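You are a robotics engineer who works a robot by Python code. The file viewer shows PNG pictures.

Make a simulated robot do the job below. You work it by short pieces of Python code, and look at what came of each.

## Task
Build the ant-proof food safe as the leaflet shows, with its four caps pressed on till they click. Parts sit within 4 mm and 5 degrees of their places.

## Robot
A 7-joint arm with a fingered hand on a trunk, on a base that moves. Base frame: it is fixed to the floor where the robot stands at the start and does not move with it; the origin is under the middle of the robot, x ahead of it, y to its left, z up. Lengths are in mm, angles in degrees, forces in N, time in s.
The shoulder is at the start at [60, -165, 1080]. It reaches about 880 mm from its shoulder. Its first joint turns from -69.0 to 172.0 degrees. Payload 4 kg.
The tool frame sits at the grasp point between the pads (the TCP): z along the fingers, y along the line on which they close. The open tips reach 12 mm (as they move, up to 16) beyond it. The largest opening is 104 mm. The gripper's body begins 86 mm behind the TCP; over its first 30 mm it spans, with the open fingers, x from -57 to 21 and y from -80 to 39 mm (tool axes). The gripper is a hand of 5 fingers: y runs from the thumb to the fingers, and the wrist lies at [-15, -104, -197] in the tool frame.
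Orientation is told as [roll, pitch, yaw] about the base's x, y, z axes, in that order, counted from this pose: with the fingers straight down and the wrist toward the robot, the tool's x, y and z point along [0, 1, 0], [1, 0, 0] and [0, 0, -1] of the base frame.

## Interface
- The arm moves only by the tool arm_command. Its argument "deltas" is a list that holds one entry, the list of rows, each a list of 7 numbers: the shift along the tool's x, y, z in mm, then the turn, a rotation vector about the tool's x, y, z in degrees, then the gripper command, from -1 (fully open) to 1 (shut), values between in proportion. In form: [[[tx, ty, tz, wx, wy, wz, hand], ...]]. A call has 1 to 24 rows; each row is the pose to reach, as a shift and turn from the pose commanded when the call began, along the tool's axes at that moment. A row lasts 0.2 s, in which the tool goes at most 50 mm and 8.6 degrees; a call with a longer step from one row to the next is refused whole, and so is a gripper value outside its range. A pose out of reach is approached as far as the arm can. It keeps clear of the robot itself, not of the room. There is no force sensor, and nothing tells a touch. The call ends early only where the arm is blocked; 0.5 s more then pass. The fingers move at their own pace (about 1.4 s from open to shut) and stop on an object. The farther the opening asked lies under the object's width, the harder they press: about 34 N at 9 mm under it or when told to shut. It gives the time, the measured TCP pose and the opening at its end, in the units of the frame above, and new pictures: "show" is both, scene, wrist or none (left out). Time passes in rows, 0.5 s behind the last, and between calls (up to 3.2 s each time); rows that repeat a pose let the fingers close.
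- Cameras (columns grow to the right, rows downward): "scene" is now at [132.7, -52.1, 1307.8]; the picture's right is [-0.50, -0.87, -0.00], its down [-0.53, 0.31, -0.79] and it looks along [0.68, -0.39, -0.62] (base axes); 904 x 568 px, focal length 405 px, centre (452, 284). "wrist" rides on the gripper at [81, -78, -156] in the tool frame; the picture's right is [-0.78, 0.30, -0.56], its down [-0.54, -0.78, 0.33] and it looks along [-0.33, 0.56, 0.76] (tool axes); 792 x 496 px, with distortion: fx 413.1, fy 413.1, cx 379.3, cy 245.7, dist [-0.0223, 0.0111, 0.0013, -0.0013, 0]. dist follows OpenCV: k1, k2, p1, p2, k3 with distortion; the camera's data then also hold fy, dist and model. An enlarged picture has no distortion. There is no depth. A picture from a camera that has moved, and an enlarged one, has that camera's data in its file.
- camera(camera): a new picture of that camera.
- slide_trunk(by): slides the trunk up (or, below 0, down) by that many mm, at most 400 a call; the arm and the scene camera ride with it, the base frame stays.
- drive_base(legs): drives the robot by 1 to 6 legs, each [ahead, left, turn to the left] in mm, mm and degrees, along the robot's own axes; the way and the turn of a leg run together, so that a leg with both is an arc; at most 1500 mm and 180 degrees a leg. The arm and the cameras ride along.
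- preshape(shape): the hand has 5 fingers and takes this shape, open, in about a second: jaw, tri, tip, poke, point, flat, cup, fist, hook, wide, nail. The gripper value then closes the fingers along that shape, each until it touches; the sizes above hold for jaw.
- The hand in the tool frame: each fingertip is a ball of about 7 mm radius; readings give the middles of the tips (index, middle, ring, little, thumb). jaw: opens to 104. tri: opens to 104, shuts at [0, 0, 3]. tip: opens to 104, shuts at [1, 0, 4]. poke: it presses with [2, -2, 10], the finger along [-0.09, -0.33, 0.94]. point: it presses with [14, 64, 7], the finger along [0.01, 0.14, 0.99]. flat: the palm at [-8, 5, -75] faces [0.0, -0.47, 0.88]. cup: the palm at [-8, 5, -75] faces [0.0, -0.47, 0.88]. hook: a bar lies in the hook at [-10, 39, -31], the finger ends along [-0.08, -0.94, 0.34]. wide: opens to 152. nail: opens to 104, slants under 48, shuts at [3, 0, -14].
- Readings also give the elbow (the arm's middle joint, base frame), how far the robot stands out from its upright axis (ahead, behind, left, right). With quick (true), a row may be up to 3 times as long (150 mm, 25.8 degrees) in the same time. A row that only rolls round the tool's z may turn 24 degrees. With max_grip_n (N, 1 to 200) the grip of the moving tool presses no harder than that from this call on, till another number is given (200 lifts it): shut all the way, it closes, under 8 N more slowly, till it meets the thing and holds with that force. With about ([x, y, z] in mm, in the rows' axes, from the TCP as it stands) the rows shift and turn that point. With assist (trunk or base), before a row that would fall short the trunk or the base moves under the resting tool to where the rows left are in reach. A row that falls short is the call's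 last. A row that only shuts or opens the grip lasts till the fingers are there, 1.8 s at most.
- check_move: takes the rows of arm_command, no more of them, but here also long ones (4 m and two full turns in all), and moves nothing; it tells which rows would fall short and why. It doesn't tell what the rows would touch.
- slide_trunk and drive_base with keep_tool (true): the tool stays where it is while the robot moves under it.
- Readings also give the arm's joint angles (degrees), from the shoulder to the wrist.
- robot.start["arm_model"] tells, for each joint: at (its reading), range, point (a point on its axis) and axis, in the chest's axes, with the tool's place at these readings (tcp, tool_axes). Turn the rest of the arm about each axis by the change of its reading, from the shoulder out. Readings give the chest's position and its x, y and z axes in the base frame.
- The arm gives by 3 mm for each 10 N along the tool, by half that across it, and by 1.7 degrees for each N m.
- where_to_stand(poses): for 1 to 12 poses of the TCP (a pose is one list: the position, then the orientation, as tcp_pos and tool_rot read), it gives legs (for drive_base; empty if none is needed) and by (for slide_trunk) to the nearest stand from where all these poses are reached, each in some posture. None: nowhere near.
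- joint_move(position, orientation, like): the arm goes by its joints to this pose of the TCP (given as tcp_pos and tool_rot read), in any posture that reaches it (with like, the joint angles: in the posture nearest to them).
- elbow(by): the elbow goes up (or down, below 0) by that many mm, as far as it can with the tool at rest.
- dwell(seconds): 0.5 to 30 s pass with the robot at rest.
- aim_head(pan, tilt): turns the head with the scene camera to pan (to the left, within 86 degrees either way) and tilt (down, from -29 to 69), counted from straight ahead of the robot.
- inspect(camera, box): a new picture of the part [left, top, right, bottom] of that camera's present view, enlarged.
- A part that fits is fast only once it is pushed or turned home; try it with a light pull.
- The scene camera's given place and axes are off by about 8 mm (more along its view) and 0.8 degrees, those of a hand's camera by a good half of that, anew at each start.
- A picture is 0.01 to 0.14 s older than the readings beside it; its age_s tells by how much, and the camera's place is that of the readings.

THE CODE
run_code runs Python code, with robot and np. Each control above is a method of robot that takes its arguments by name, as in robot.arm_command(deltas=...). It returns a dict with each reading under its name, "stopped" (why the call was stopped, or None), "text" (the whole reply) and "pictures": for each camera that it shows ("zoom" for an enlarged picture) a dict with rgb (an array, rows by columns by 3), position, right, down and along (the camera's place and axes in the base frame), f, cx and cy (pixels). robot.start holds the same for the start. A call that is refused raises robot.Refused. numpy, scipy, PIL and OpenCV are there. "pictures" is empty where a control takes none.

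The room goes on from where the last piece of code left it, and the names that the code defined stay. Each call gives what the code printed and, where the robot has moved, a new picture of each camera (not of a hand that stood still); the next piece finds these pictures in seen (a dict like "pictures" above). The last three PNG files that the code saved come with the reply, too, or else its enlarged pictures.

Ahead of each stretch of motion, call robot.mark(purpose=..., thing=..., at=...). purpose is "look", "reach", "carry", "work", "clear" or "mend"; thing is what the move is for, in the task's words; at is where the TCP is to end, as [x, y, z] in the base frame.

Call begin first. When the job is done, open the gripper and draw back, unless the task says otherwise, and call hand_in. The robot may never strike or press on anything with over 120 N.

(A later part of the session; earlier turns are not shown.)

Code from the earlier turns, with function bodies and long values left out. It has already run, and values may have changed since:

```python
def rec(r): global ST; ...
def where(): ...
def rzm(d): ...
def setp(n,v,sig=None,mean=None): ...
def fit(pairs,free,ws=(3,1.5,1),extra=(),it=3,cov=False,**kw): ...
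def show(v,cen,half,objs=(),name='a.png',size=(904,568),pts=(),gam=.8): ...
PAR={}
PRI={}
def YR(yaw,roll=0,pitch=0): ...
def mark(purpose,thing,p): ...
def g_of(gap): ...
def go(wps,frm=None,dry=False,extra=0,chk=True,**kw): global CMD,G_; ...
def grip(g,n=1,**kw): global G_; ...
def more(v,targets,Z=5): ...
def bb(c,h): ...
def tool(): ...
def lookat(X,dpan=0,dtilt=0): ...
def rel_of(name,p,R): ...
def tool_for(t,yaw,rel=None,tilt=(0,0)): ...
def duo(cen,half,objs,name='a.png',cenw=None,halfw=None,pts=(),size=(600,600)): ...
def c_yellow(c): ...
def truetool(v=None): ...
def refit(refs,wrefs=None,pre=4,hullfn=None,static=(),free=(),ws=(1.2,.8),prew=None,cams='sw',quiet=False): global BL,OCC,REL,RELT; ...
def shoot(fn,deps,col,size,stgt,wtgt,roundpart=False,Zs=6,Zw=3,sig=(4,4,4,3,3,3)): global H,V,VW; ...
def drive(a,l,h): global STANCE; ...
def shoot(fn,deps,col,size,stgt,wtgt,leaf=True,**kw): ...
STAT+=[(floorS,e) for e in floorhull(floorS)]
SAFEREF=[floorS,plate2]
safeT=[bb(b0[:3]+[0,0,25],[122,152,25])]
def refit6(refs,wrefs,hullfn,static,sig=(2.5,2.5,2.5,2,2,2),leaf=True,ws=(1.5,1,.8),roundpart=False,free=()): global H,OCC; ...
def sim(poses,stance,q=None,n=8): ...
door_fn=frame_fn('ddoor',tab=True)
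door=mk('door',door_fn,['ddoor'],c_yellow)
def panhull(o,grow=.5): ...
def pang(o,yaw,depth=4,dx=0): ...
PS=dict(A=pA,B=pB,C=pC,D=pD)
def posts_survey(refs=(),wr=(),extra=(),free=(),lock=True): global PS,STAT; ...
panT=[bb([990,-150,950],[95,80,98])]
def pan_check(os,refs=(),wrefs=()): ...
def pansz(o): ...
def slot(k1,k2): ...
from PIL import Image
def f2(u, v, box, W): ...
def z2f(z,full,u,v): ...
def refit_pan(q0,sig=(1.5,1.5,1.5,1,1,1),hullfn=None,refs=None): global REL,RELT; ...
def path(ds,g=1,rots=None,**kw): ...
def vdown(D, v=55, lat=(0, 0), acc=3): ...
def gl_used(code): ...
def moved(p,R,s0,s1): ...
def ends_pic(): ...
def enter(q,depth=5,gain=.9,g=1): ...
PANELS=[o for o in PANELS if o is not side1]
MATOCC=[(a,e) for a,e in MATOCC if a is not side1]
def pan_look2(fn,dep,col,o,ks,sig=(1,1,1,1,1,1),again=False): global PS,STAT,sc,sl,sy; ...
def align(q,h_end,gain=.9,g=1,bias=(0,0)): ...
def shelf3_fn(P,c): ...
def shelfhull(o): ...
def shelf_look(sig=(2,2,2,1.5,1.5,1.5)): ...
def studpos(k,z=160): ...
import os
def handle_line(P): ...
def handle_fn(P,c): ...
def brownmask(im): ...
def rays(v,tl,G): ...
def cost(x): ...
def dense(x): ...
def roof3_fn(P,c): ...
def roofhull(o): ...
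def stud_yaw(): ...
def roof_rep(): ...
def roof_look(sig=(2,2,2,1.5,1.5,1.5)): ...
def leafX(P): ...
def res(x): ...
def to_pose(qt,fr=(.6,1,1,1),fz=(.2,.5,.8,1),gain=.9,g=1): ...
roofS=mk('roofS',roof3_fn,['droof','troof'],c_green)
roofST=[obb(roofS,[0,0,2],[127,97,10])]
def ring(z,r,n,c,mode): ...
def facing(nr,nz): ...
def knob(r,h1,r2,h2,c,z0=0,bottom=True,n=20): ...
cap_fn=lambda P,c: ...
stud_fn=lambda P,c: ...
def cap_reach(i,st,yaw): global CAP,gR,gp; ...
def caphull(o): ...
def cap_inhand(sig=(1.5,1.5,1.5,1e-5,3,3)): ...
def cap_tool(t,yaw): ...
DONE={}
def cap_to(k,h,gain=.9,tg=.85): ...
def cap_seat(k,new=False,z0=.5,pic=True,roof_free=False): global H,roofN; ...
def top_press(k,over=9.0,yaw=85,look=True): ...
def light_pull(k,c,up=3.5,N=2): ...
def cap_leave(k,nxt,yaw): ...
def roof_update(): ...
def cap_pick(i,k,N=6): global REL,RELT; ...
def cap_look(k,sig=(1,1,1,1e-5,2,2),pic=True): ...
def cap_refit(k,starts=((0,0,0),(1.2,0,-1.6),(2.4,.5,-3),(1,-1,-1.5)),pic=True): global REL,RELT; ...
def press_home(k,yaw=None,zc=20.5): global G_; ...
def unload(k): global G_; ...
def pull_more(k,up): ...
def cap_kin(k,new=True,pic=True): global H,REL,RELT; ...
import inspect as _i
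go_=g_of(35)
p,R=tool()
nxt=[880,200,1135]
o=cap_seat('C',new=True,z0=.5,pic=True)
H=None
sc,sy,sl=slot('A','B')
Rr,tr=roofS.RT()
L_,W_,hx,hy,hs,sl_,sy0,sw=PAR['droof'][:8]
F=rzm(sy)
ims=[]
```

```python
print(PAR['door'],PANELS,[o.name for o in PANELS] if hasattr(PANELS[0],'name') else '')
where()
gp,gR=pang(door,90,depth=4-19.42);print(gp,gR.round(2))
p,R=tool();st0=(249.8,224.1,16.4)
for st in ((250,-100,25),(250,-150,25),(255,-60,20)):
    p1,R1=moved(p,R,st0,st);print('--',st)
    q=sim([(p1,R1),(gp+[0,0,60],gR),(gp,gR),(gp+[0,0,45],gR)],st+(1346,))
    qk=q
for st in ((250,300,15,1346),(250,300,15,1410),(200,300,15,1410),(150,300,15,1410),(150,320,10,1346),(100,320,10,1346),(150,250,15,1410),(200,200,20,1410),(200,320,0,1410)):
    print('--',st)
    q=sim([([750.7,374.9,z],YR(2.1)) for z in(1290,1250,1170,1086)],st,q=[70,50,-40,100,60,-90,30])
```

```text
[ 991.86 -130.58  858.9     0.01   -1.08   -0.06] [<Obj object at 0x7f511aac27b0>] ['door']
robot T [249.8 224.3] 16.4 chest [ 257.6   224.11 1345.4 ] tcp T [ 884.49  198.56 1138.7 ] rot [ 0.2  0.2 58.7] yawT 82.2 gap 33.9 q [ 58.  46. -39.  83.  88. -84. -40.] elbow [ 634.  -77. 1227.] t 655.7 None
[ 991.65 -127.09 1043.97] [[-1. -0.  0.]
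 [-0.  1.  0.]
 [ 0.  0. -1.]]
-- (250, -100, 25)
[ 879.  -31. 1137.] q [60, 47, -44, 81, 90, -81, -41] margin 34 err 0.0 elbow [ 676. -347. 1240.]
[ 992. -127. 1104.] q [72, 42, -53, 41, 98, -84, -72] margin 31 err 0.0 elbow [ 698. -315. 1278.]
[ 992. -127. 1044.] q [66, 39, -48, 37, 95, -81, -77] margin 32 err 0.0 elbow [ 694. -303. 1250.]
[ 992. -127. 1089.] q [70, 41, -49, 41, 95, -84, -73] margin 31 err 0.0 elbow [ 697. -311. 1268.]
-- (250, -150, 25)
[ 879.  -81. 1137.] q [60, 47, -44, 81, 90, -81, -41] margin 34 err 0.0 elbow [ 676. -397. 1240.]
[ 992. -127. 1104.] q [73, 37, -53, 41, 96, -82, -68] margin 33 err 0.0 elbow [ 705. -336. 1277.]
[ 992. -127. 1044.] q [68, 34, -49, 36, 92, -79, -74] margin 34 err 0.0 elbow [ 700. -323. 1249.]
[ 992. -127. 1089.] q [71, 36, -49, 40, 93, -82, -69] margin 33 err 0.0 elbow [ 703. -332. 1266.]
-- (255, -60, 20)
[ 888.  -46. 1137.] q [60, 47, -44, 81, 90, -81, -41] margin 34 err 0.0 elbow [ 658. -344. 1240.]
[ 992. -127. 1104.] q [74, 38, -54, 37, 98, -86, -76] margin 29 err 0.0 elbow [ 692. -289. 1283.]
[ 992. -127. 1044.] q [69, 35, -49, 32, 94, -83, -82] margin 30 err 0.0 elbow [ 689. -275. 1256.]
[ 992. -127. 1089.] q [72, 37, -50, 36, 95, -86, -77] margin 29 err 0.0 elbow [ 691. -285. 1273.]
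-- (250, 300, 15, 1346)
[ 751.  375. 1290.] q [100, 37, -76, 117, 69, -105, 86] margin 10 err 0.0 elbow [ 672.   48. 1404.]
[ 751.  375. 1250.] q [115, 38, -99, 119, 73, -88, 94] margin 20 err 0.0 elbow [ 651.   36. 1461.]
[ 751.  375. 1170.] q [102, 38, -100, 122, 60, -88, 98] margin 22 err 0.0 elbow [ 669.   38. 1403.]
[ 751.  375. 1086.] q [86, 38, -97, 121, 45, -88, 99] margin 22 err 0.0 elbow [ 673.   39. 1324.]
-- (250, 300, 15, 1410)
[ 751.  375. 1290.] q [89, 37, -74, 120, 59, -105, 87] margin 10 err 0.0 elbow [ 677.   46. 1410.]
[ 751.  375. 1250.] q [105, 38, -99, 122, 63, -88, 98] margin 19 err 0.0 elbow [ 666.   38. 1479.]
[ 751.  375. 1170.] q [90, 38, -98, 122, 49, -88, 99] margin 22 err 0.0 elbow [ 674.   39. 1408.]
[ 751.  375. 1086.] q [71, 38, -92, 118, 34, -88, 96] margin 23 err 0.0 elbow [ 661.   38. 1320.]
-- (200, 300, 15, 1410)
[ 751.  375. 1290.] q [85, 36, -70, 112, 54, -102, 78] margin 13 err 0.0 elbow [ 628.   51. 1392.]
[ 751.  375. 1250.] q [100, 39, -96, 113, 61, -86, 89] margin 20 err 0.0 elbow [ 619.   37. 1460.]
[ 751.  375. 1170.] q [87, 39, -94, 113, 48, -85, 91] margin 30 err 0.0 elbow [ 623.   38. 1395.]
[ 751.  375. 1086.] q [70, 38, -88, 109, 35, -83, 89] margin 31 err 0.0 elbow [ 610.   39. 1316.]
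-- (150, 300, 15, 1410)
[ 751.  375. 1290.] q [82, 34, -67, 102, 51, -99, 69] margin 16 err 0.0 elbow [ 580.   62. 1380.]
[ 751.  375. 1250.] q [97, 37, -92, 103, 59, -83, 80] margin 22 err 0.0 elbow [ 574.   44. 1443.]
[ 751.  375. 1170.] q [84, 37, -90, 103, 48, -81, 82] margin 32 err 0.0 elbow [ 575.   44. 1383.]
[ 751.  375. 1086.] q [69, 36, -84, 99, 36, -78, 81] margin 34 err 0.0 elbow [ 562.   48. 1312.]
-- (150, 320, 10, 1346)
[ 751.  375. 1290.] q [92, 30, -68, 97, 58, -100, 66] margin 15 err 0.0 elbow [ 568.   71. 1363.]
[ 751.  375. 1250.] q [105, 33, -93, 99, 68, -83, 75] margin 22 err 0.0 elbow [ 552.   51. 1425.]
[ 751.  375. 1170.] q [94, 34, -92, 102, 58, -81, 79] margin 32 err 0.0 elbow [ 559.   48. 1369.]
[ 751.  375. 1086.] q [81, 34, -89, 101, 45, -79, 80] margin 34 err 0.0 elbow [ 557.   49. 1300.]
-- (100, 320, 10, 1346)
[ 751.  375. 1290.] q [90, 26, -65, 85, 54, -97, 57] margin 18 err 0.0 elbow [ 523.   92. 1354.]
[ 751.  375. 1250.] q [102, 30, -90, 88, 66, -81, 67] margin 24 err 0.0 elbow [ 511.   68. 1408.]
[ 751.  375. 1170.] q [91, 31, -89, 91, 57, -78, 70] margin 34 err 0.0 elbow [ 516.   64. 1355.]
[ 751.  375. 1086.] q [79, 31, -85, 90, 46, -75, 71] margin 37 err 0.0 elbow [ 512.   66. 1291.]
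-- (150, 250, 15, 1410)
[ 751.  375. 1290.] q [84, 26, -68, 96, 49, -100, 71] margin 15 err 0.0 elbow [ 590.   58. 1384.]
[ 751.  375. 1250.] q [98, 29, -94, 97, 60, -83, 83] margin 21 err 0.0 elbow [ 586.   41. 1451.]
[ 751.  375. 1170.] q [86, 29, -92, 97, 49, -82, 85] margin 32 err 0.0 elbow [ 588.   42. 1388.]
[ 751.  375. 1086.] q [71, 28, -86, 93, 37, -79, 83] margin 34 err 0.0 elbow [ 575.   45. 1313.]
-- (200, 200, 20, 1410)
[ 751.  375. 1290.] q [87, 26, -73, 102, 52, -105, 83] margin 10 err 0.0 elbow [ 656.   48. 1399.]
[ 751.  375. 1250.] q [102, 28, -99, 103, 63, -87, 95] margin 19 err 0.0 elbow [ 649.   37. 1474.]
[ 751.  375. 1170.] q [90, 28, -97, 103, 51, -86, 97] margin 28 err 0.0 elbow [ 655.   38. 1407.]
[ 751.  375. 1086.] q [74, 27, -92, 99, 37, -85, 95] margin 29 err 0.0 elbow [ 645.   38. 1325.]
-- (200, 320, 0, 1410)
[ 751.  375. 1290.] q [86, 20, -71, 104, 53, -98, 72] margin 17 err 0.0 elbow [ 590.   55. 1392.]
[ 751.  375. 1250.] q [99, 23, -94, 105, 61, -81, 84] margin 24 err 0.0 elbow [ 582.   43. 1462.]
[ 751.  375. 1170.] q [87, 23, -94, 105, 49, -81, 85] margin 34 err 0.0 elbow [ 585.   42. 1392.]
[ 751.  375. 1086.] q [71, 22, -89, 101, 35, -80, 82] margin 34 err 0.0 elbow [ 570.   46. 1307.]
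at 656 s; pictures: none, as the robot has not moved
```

```python
gp,gR=pang(door,90,depth=5.5-19.42)
mark('reach','door',gp)
drive(250,-110,24);lookat([960,0,980])
H=None
shoot(None,None,None,None,panT,[],Zs=6,leaf=True)
c=PAR['door'].copy();PRI['door']=(c.copy(),np.array([1.5,1.5,.3,.7,1,.3]))
refit([door],[],static=MATOCC,pre=3,free=['door']);print('door moved',PAR['door']-c)
gp,gR=pang(door,90,depth=5.5-19.42);print(gp)
show(V,PAR['door'][:3]+[0,0,100],130,[door],name='a.png',size=(800,800))
```

```text
robot T [ 257.1 -113.8] 24.6 chest [ 264.74 -119.33 1344.9 ] tcp T [ 886.18  -59.14 1138.  ] rot [ 0.1  0.3 66.7] yawT 90.2 gap 33.9 q [ 58.  46. -39.  83.  88. -84. -40.] elbow [ 680. -364. 1227.] t 658.9 None
s:door:88:0.5 leaf [(83, 0.2), (41, 0.2)]
views [-0.   -0.   -0.    0.09 -0.03  0.05] [ 0.09  0.   -0.03  0.11 -0.47  0.15]
door moved [-0.1  -0.65  0.02 -0.31 -0.1   0.04]
[ 991.71 -127.44 1042.49]
at 660 s; pictures: scene, wrist, a.png
```

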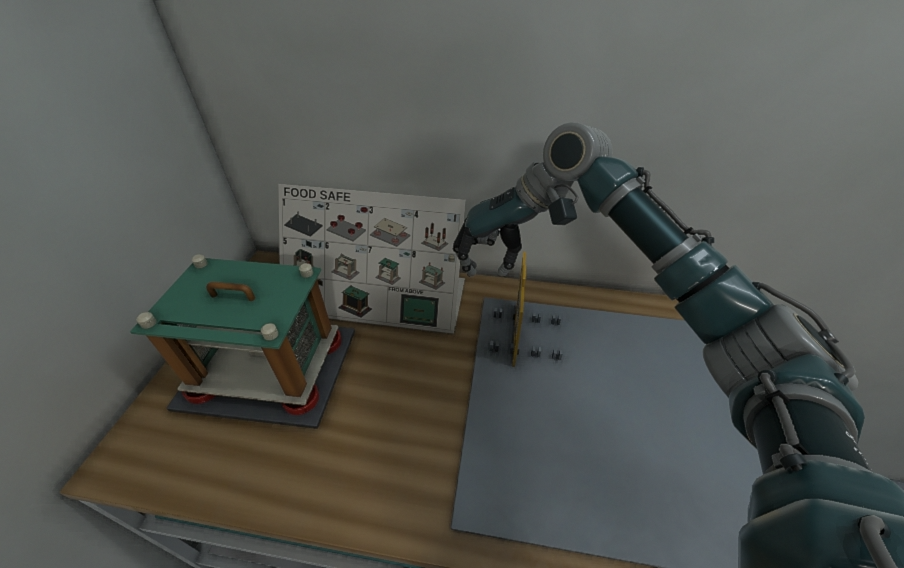

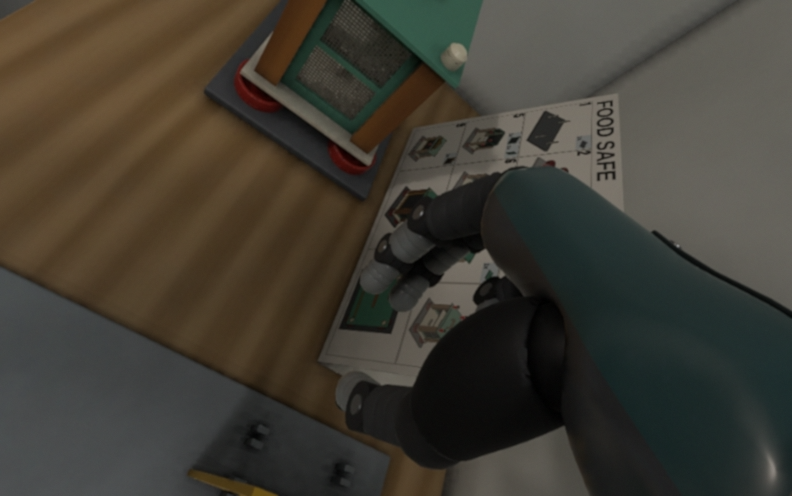

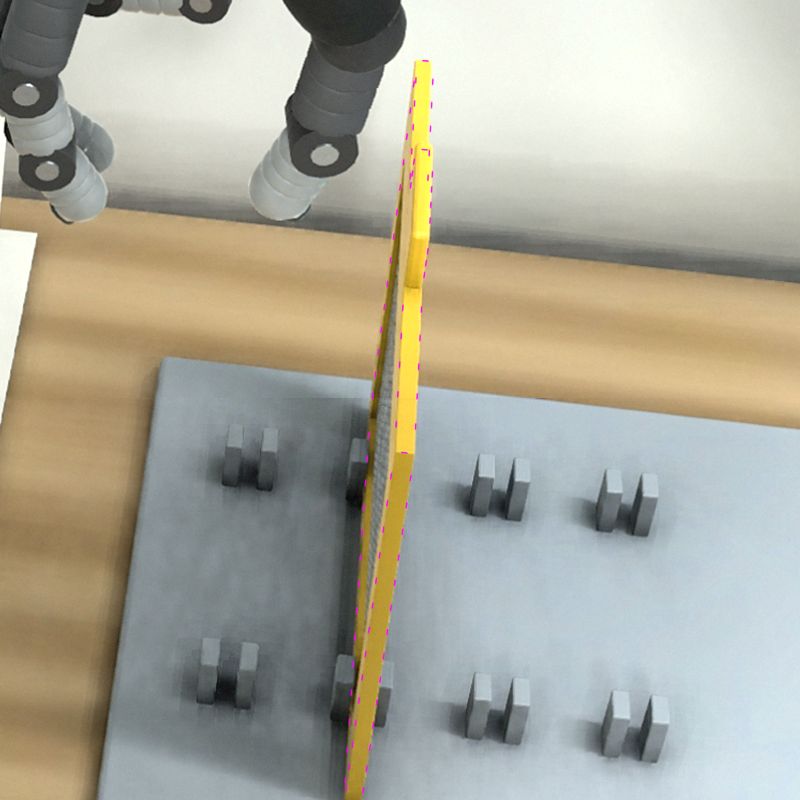

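```python
go_=g_of(14)
go([dict(p=gp+[0,0,60],R=gR,v=150,g=go_),dict(p=gp+[0,0,21],R=gR,v=60,g=go_)])
pan_check([door])
x=gp+[0,0,5]
duo(x,45,[door],cenw=x,halfw=45,size=(500,500))
```

```text
t 662.3 tcp [ 990.54 -129.69 1063.35] err [-1.17 -2.25 -0.13] rot err [ 0.05 -0.06  0.1 ] gap 12.9 q [63, 38, -39, 45, 86, -84, -70] elb z 1237.4
s:door:87:0.6 w:door:62:1.1 leaf [(83, 0.2), (78, 0.3)]
views [-0.   -0.01 -0.    0.15 -0.01  0.13] [-0.01 -0.08  0.04  2.   -0.64  1.09]
grip point in hand [ 0.2   0.66 21.21] [ 0.01 -0.02  0.09] [[9.9, 13.8, 3.9], [-9.1, 14.1, 3.9], [-24.9, -6.8, -54.8], [-36.2, -8.2, -62.1], [0.4, -14.9, 2.8]]
at 662 s; pictures: scene, wrist, a.png
```

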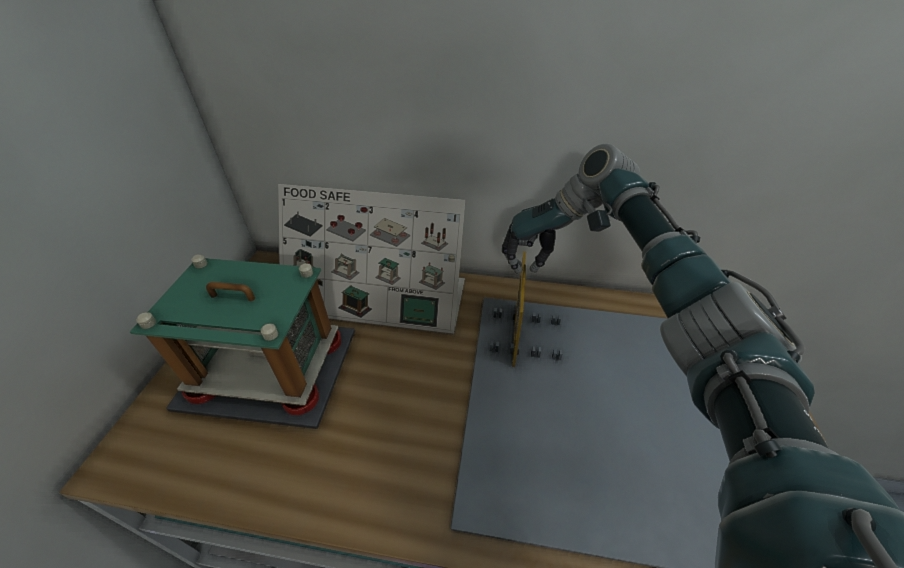

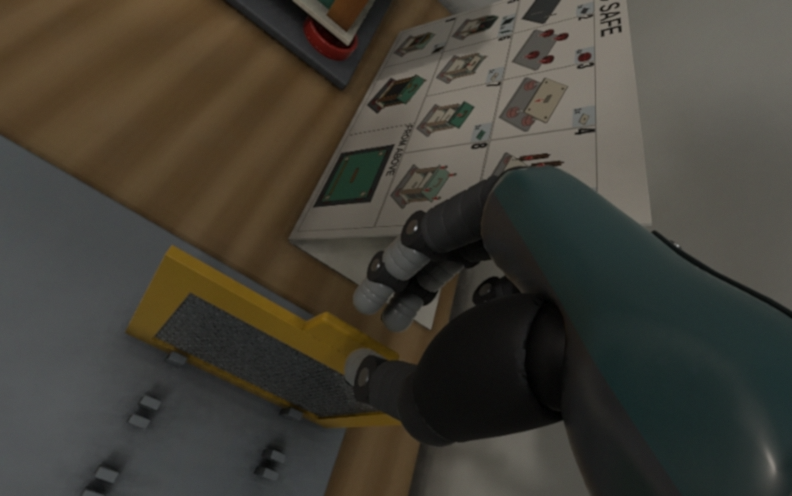

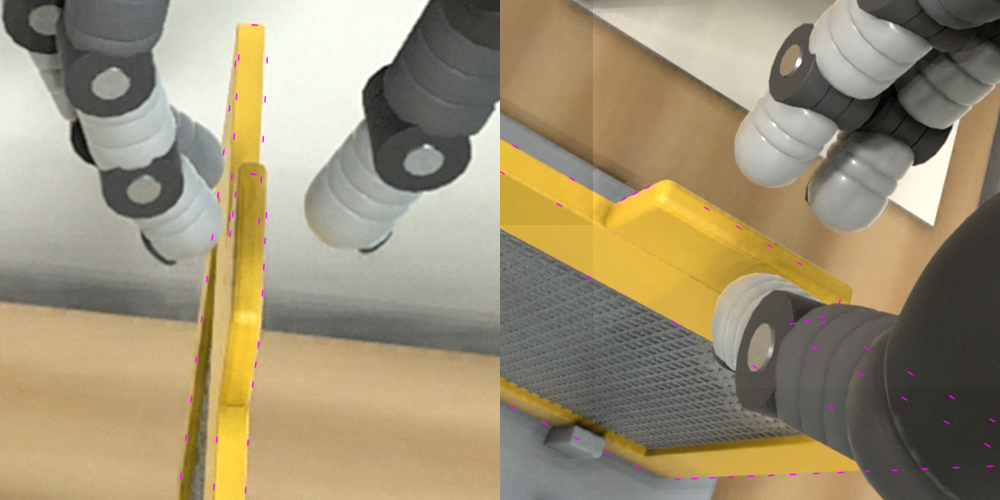

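```python
pt_,Rt_=truetool();d=gp+[0,.4,0]-pt_
path([[d[0]*.6,d[1]*.6,d[2]*.25],[d[0],d[1],d[2]*.6],[d[0],d[1],d[2]*.9],d],g=go_)
grip(1,max_grip_n=12)
RELT=rel_of('door',*truetool());REL=rel_of('door',*tool());print(RELT)
shoot(None,None,None,None,panT+[bb(tool()[0],45)],[bb(tool()[0]-[0,0,50],[90,50,50])],Zs=6,leaf=True)
c=PAR['door'].copy();PRI['door']=(c.copy(),np.array([1,1.,.5,1,1,.4]))
refit([door],[door],static=MATOCC,pre=2.5,free=['door']);print('door moved',PAR['door']-c)
RELT=rel_of('door',*truetool());REL=rel_of('door',*tool());print(RELT)
duo(gp,45,[door],cenw=gp,halfw=45,size=(500,500))
```

```text
t 663.4 moved [  0.86   3.32 -21.16] gap 12.9 stopped None
gap 1.8 tips [[8.3, 8.1, 4.1], [-9.1, 6.5, 3.9], [-25.3, -6.5, -57.1], [-36.7, -7.9, -62.9], [0.4, -8.4, 3.3]] tcp [ 991.63 -126.15 1042.19] None
(array([[-1.  , -0.  ,  0.  ],
       [-0.  ,  1.  ,  0.02],
       [-0.  ,  0.02, -1.  ]]), array([  0.06,  -3.19, 204.77]))
s:door:86:0.5 w:door:60:0.4 leaf [(83, 0.2), (17, 0.2)]
views [ 0.   -0.02 -0.    0.29  0.05  0.01] [ 0.04  0.06 -0.04  0.57 -1.5  -0.86]
door moved [-0.66 -0.14  0.63 -0.08 -0.45  0.07]
(array([[-1.  , -0.  , -0.  ],
       [-0.  ,  1.  ,  0.03],
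       [ 0.  ,  0.03, -1.  ]]), array([ -0.08,  -6.19, 184.26]))
at 664 s; pictures: scene, wrist, a.png
```

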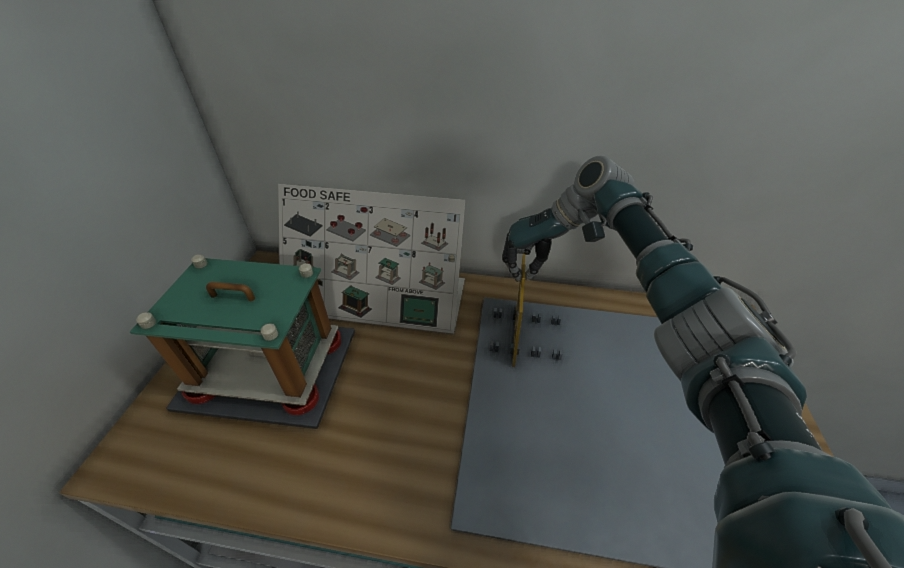

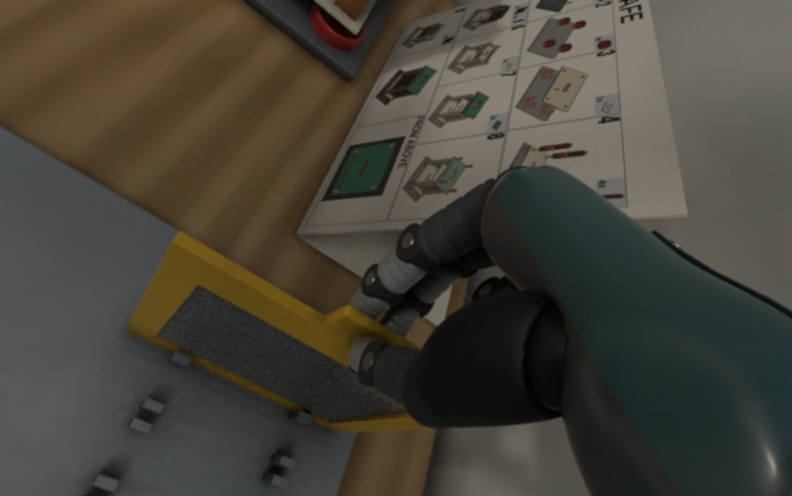

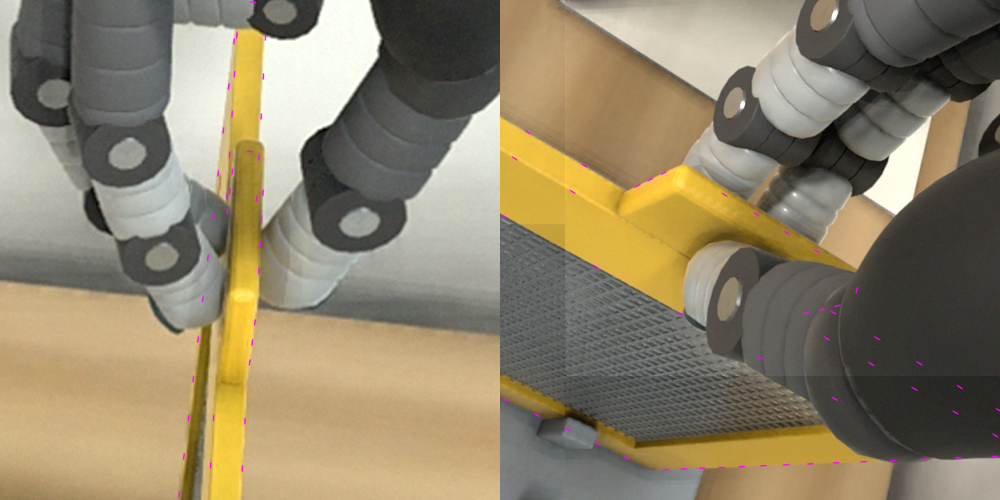

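```python
mark('carry','door',[750.7,374.9,1085])
path(vdown(50,70),g=1)
print(ST['fingertips'])
import types
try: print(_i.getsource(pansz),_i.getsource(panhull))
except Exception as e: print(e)
shoot(door_fn,['ddoor'],c_yellow,pansz(door),safeT,[],Zs=6,Zw=3)
MAT0=[(a,e) for a,e in MATOCC if a is not door]
q=refit6(SAFEREF,None,panhull,STAT,(1.5,3,1.5,1.5,2.5,1.5))
print(RELT,REL)
x=H.RT()[1]+[0,0,95]
duo(x,130,[H],cenw=x,halfw=130,size=(600,600))
```

```text
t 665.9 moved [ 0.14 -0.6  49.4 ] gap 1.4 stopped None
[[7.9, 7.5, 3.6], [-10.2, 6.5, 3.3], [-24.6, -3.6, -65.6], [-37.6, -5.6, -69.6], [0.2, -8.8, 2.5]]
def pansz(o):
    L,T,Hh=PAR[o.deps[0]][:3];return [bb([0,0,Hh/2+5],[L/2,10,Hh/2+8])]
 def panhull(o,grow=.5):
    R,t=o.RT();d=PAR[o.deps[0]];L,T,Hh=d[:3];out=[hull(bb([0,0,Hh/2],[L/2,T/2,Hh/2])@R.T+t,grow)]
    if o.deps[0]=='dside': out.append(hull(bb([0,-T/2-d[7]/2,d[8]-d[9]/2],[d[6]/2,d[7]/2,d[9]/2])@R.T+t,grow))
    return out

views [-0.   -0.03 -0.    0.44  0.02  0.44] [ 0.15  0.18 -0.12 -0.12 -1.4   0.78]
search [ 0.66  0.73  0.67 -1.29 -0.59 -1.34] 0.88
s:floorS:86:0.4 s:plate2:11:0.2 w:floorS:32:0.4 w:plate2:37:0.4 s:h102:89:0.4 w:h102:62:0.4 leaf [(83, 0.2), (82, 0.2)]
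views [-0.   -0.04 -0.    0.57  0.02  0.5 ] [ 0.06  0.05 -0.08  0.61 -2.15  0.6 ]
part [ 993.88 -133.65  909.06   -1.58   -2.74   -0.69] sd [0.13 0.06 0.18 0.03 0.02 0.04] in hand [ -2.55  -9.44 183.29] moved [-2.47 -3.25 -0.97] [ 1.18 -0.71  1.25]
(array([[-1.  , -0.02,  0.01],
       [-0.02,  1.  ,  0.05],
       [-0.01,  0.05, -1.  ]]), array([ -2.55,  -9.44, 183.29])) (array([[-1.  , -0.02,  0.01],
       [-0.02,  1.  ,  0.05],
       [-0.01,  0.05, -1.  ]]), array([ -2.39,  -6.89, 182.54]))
at 666 s; pictures: scene, wrist, a.png
```

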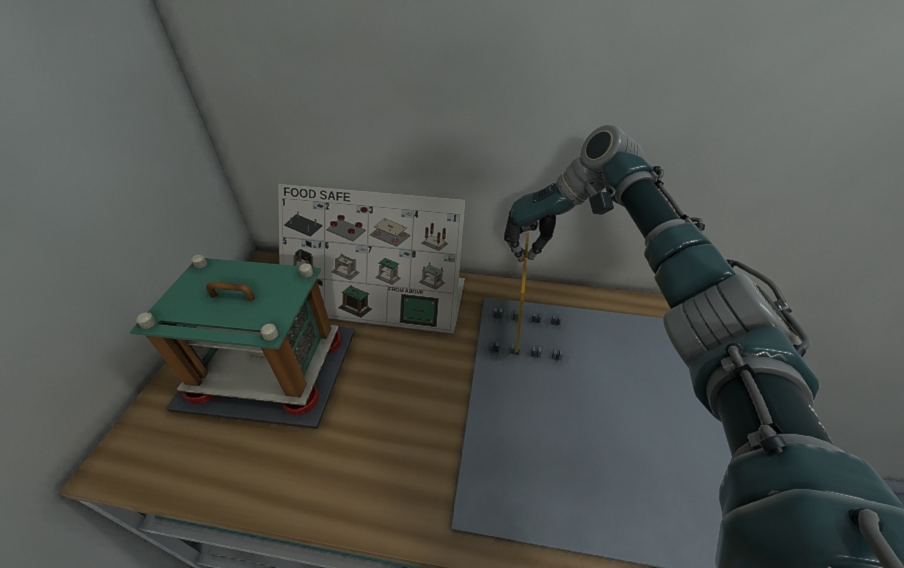

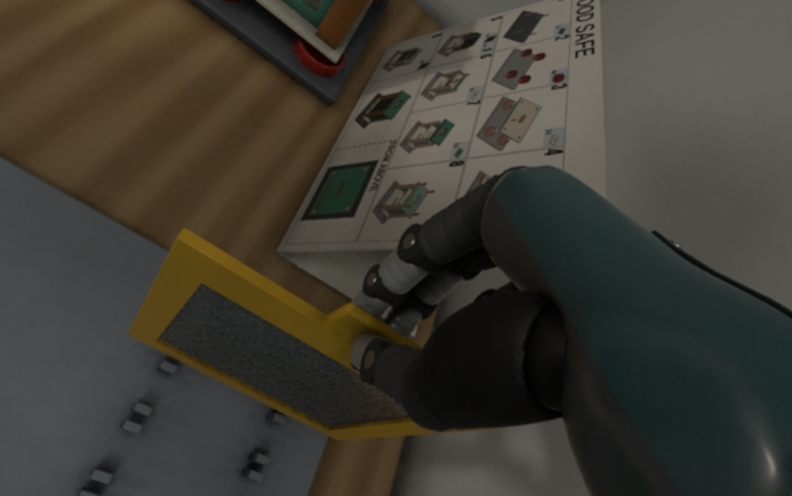

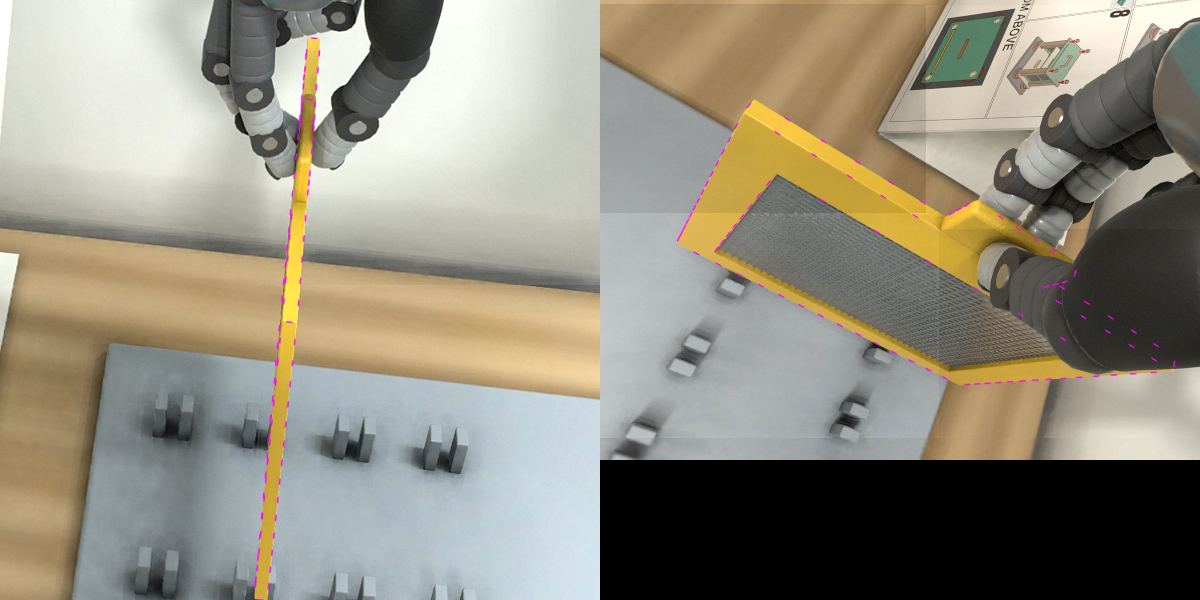

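```python
d0=PAR['ddoor'].copy();print(PRI['ddoor'])
PRI['ddoor']=(d0.copy(),np.array([.3,.6,.3,.5,.5,.5,1.5,1]))
fit([(V,H),(VW,H)],[H.name,'ddoor'],ws=(1.2,.8,.6));print(PAR['ddoor']-d0,PAR[H.name])
RELT=rel_of(H.name,*truetool());REL=rel_of(H.name,*tool())
st0=(257.1,-113.8,24.6);st1=(175,300,12)
hov=tool_for([sc[0]-8,sc[1]-8,1115],sy);print(hov['p'],hov['R'].round(3))
p1,R1=moved(hov['p'],hov['R'],st1,st0);print(p1)
p,R=tool()
mid=dict(p=np.array([930,-90,1200.]),R=YR(70))
q=sim([(p,R),(mid['p'],mid['R']),(p1,R1)],st0+(1345,))
lo=tool_for([sc[0],sc[1],901],sy)
q=sim([(hov['p'],hov['R']),(lo['p']+[0,0,170],lo['R']),(lo['p'],lo['R'])],st1+(1345,),q)
go([dict(mid,v=140,g=1),dict(p=p1,R=R1,v=140,g=1)],dry=True)
```

```text
(array([178.,   5., 170.,  16.,  26.,  16.,  40.,  19.]), array([2., 1., 2., 3., 5., 0., 5., 3.]))
[ 0.23 -0.08 -0.16  0.43 -0.23 -0.    0.46  2.15] [ 993.82 -133.66  909.07   -1.58   -2.74   -0.62]
[ 740.83  367.1  1297.66] [[-0.06  1.    0.05]
 [ 1.    0.06  0.01]
 [ 0.01  0.05 -1.  ]]
[ 794.67   75.12 1297.66]
[ 992. -127. 1092.] q [67, 39, -41, 45, 88, -86, -69] margin 29 err 0.0 elbow [ 701. -320. 1252.]
[ 930.  -90. 1200.] q [73, 54, -55, 80, 92, -75, -24] margin 31 err 0.0 elbow [ 682. -397. 1297.]
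[ 795.   75. 1298.] q [109, 35, -88, 106, 70, -89, 78] margin 26 err 0.0 elbow [ 706. -289. 1441.]
[ 741.  367. 1298.] q [111, 35, -91, 106, 71, -87, 79] margin 28 err 0.0 elbow [ 572.   30. 1451.]
[ 749.  375. 1254.] q [108, 35, -94, 106, 66, -84, 82] margin 29 err 0.0 elbow [ 580.   36. 1433.]
[ 749.  375. 1084.] q [82, 35, -92, 108, 42, -81, 87] margin 32 err 0.0 elbow [ 589.   35. 1303.]
18 every row is in reach
fingertips at the last pose, as now bent (base frame): [[767.0, -241.0, 1295.0], [764.0, -259.0, 1294.0], [747.0, -272.0, 1364.0], [743.0, -284.0, 1367.0], [750.0, -247.0, 1295.0]]
at 666 s; pictures: scene, wrist
```

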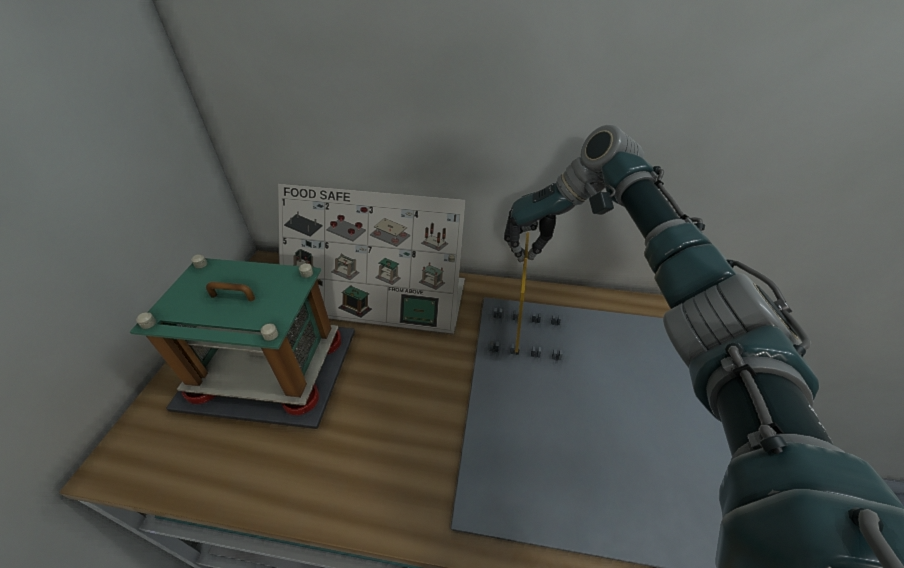

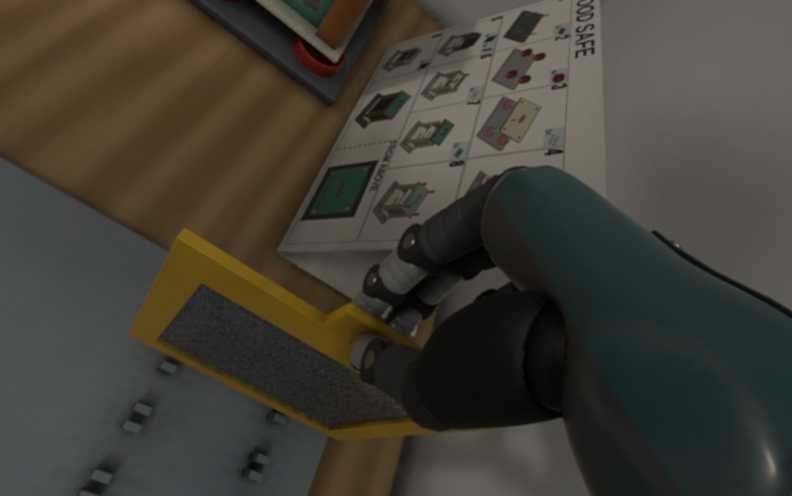

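```python
go([dict(mid,v=130,g=1),dict(p=p1,R=R1,v=130,g=1)])
print(ST['fingertips'])
shoot(door_fn,['ddoor'],c_yellow,pansz(door),safeT,[],Zs=5,Zw=3)
q=refit6(SAFEREF,None,panhull,STAT,(1.5,3,1.5,1.5,2.5,1.5))
x=H.RT()[1]+[0,0,95]
duo(x,130,[H],cenw=x,halfw=130,size=(600,600))
```

```text
t 670.9 tcp [ 792.85   74.86 1295.83] err [-1.82 -0.26 -1.83] rot err [-0.1   0.27  0.37] gap 1.3 q [88, 30, -61, 106, 55, -107, 69] elb z 1341.5
[[7.8, 6.9, 4.0], [-8.7, 7.4, 3.2], [-24.6, -3.6, -65.6], [-37.6, -5.6, -69.6], [0.2, -8.8, 2.5]]
views [ 0.01 -0.01 -0.01  0.3   0.19 -0.18] [-0.03  0.    0.04  0.71 -0.13 -0.93]
search [ 0.47 -0.31 -1.08  0.01  0.39  0.59] 0.89
s:floorS:86:0.5 s:plate2:11:0.3 w:floorS:35:1.0 w:plate2:6:0.6 s:h103:78:0.3 w:h103:65:0.2 leaf [(21, 0.2), (78, 0.1)]
views [-0.01 -0.01 -0.02  0.11 -0.25  0.36] [ 0.06 -0.01  0.06  0.74  0.82 -0.66]
part [ 789.98   72.94 1113.11  -74.41   -0.65    0.14] sd [0.13 0.1  0.16 0.04 0.04 0.03] in hand [ -2.52 -10.74 183.01] moved [-0.03 -1.3  -0.26] [ 0.38  0.07 -0.6 ]
at 671 s; pictures: scene, wrist, a.png
```

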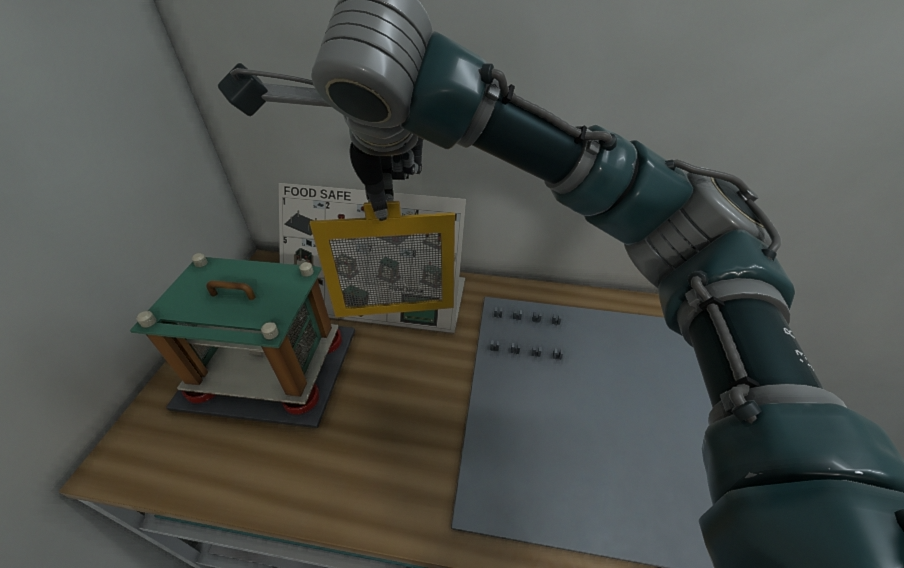

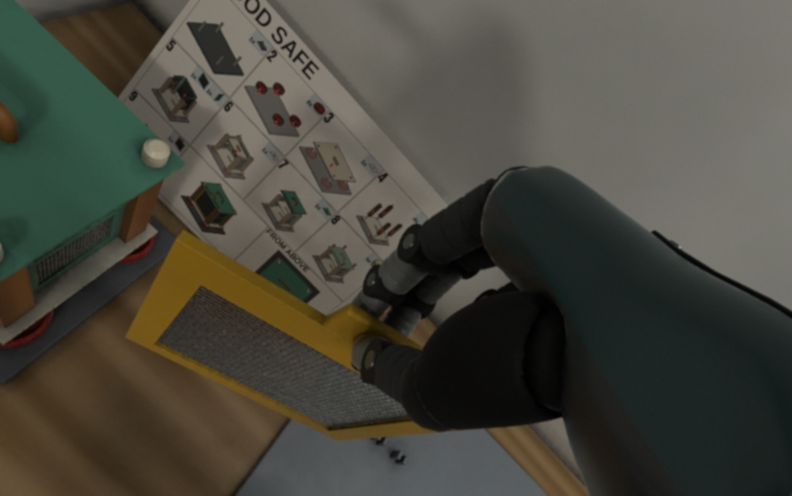

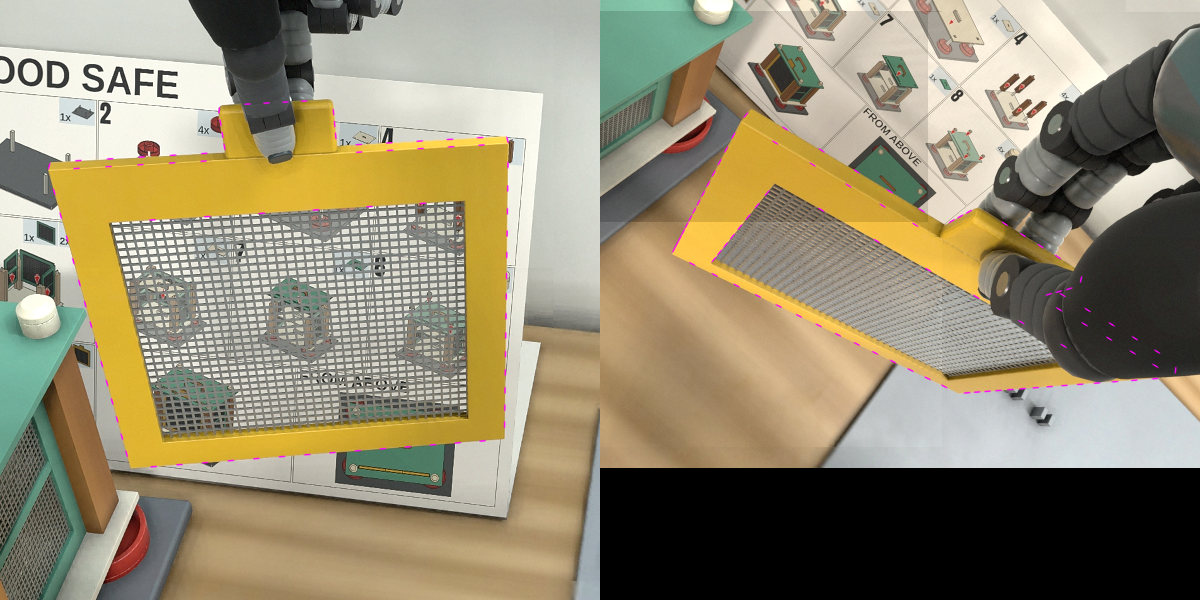

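```python
drive(175,300,12);lookat([751,375,1090])
print(ST['fingertips'])
for x in DONE.values(): PRI[x.name]=(PAR[x.name].copy(),np.array([.3,.3,.3,1e-5,.5,.5]))
def door_look(sig=(1,1.5,1,1,1,1),pic=True,again=False,half=22):
    global sc,sy,sl
    ends=[sc+rzm(sy)@[e*90,0,12] for e in(-1,1)]
    if not again:
        shoot(door_fn,['ddoor'],c_yellow,pansz(door),safeT+roofST+[bb(x,[20,28,22]) for x in ends],[bb(x,[20,28,18]) for x in ends]+[bb(sc+[0,0,6],[30,90,4])],Zs=6,Zw=4);more(VW,roofST,2.2)
    refs=SAFEREF+[PS['A'],PS['B'],roofS,DONE['A'],DONE['B']]
    q=refit6(refs,None,panhull,STAT,sig)
    door_rep()
    if pic: door_pic(half)
    return q
def door_rep():
    R,t=H.RT();L=PAR['ddoor'][0];F=rzm(sy);o_=sc+[0,0,6]
    print('ends (along, across, over roof)',[(F.T@(t+R@[e*L/2,0,0]-o_)-[e*L/2,0,0]).round(2) for e in(-1,1)],'top',(F.T@(t+R@[0,0,170]-o_)).round(2))
def door_pic(half=22):
    R,t=H.RT();L=PAR['ddoor'][0]
    for e,nm in((-1,'a.png'),(1,'b.png')):
        x=sc+rzm(sy)@[e*88,0,6];x[2]+=np.clip((t[2]-x[2])/2,0,30);duo(x,half,[H,roofS,DONE['A'],DONE['B']],name=nm,cenw=x,halfw=half,size=(500,500))
q=door_look((2,3,2,1.5,1.5,1.5),half=45)
```

```text
robot T [176.9 286.9] 12.8 chest [ 180.83  283.3  1343.6 ] tcp T [ 738.55  365.4  1296.8 ] rot [  0.7  -2.8 -19. ] yawT 4.5 gap 1.1 q [  88.   30.  -62.  106.   54. -107.   69.] elbow [ 602.   53. 1345.] t 678.1 stopped in leg 1: the robot was blocked (the scanner: something stands in the base's way); the commanded pose is now the measured one
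[[7.8, 6.9, 4.0], [-8.3, 6.7, 4.0], [-24.6, -3.6, -65.6], [-37.6, -5.6, -69.6], [-0.5, -8.2, 3.5]]
views [ 0.02  0.01  0.02  0.47  0.24 -0.01] [ 0.11 -0.06 -0.01  0.8   0.21  0.15]
search [-0.6  -0.2   0.76  0.53 -0.9   0.52] 0.89
s:floorS:57:0.2 s:plate2:47:0.2 s:postA368:20:0.2 s:postB368:16:0.1 s:roofS:98:0.6 s:seat587:41:1.0 s:seat540:45:2.1 w:floorS:51:0.7 w:plate2:16:0.3 w:postA368:8:0.2 w:postB368:10:0.7 w:roofS:66:0.4 w:seat587:48:0.7 w:seat540:22:0.7 s:h104:79:0.5 w:h104:65:0.3 leaf [(54, 0.2), (35, 0.3)]
views [0.02 0.03 0.01 0.27 0.22 0.09] [ 0.14 -0.1   0.01  1.28  0.49  0.12]
part [ 737.29  366.26 1113.34  -85.63    0.48    0.57] sd [0.06 0.06 0.1  0.03 0.03 0.02] in hand [ -1.14  -8.7  182.38] moved [ 1.38  2.04 -0.64] [-0.79  0.42 -0.49]
ends (along, across, over roof) [array([  8.21, -17.31,  47.15]), array([  8.06, -10.21,  45.36])] top [  9.89 -15.11 216.24]
at 679 s; pictures: scene, wrist, a.png, b.png
```

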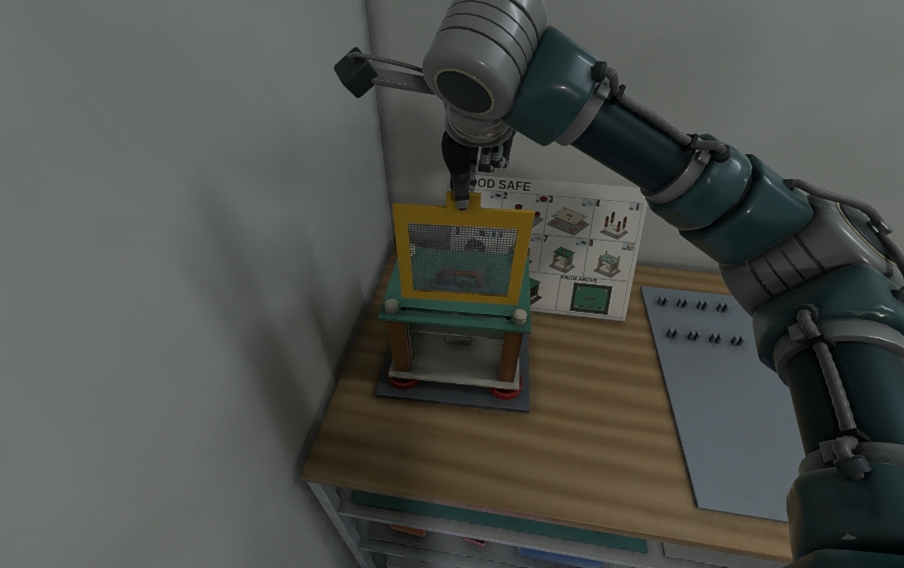

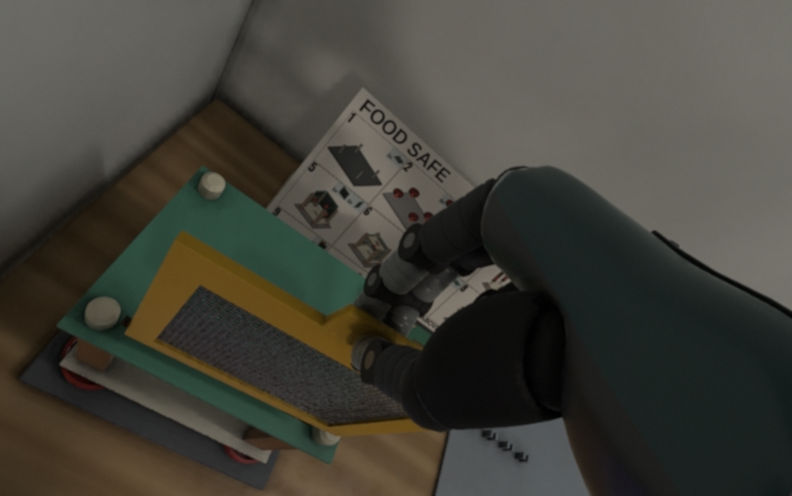

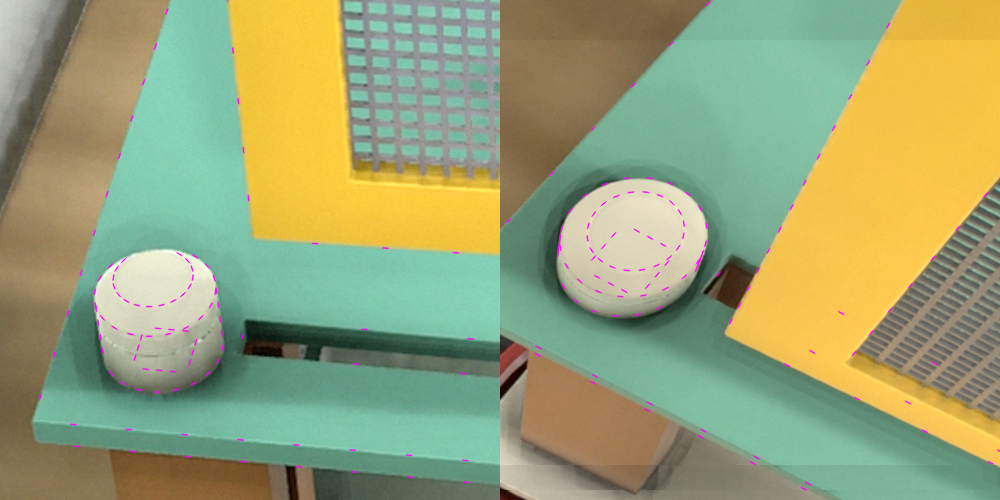

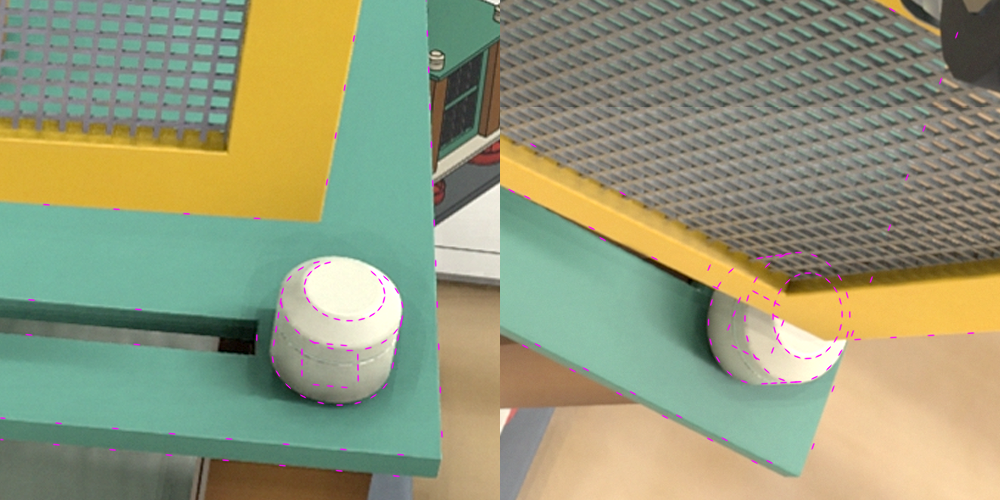

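```python
to_pose([sc[0],sc[1],sc[2]+6+9,sy,0,0],fr=(.25,.6,.88,1,1,1,1,1),fz=(.03,.12,.27,.45,.65,.82,.94,1),gain=1)
q=door_look()
```

```text
t 681.8 moved [ 15.46   9.66 -35.88] gap 1.3 stopped None
views [0.02 0.01 0.   0.21 0.23 0.07] [ 0.16  0.08  0.06 -0.78  1.39  0.52]
search [-0.02 -0.02 -0.15 -0.03 -0.12  0.21] 0.89
s:floorS:57:0.2 s:plate2:47:0.1 s:postA368:20:0.2 s:postB368:16:0.3 s:roofS:97:0.7 s:seat587:43:0.7 s:seat540:44:1.9 w:floorS:51:1.0 w:plate2:13:0.4 w:postA368:6:0.1 w:postB368:8:0.8 w:roofS:68:0.5 w:seat587:50:0.5 w:seat540:37:0.8 s:h105:78:0.3 w:h105:64:0.2 leaf [(59, 0.2), (33, 0.2)]
views [ 0.02  0.03 -0.   -0.04  0.25  0.18] [ 0.17  0.04  0.07 -0.49  1.51  0.51]
part [ 750.87  374.7  1075.89  -87.59    0.09    0.01] sd [0.06 0.06 0.1  0.03 0.03 0.03] in hand [ -1.22  -8.64 182.54] moved [-0.08  0.06  0.16] [ 0.02 -0.1  -0.2 ]
ends (along, across, over roof) [array([ 0.21, -0.36,  8.82]), array([0.2 , 0.59, 8.8 ])] top [  0.23  -0.16 178.81]
at 682 s; pictures: scene, wrist, a.png, b.png
```

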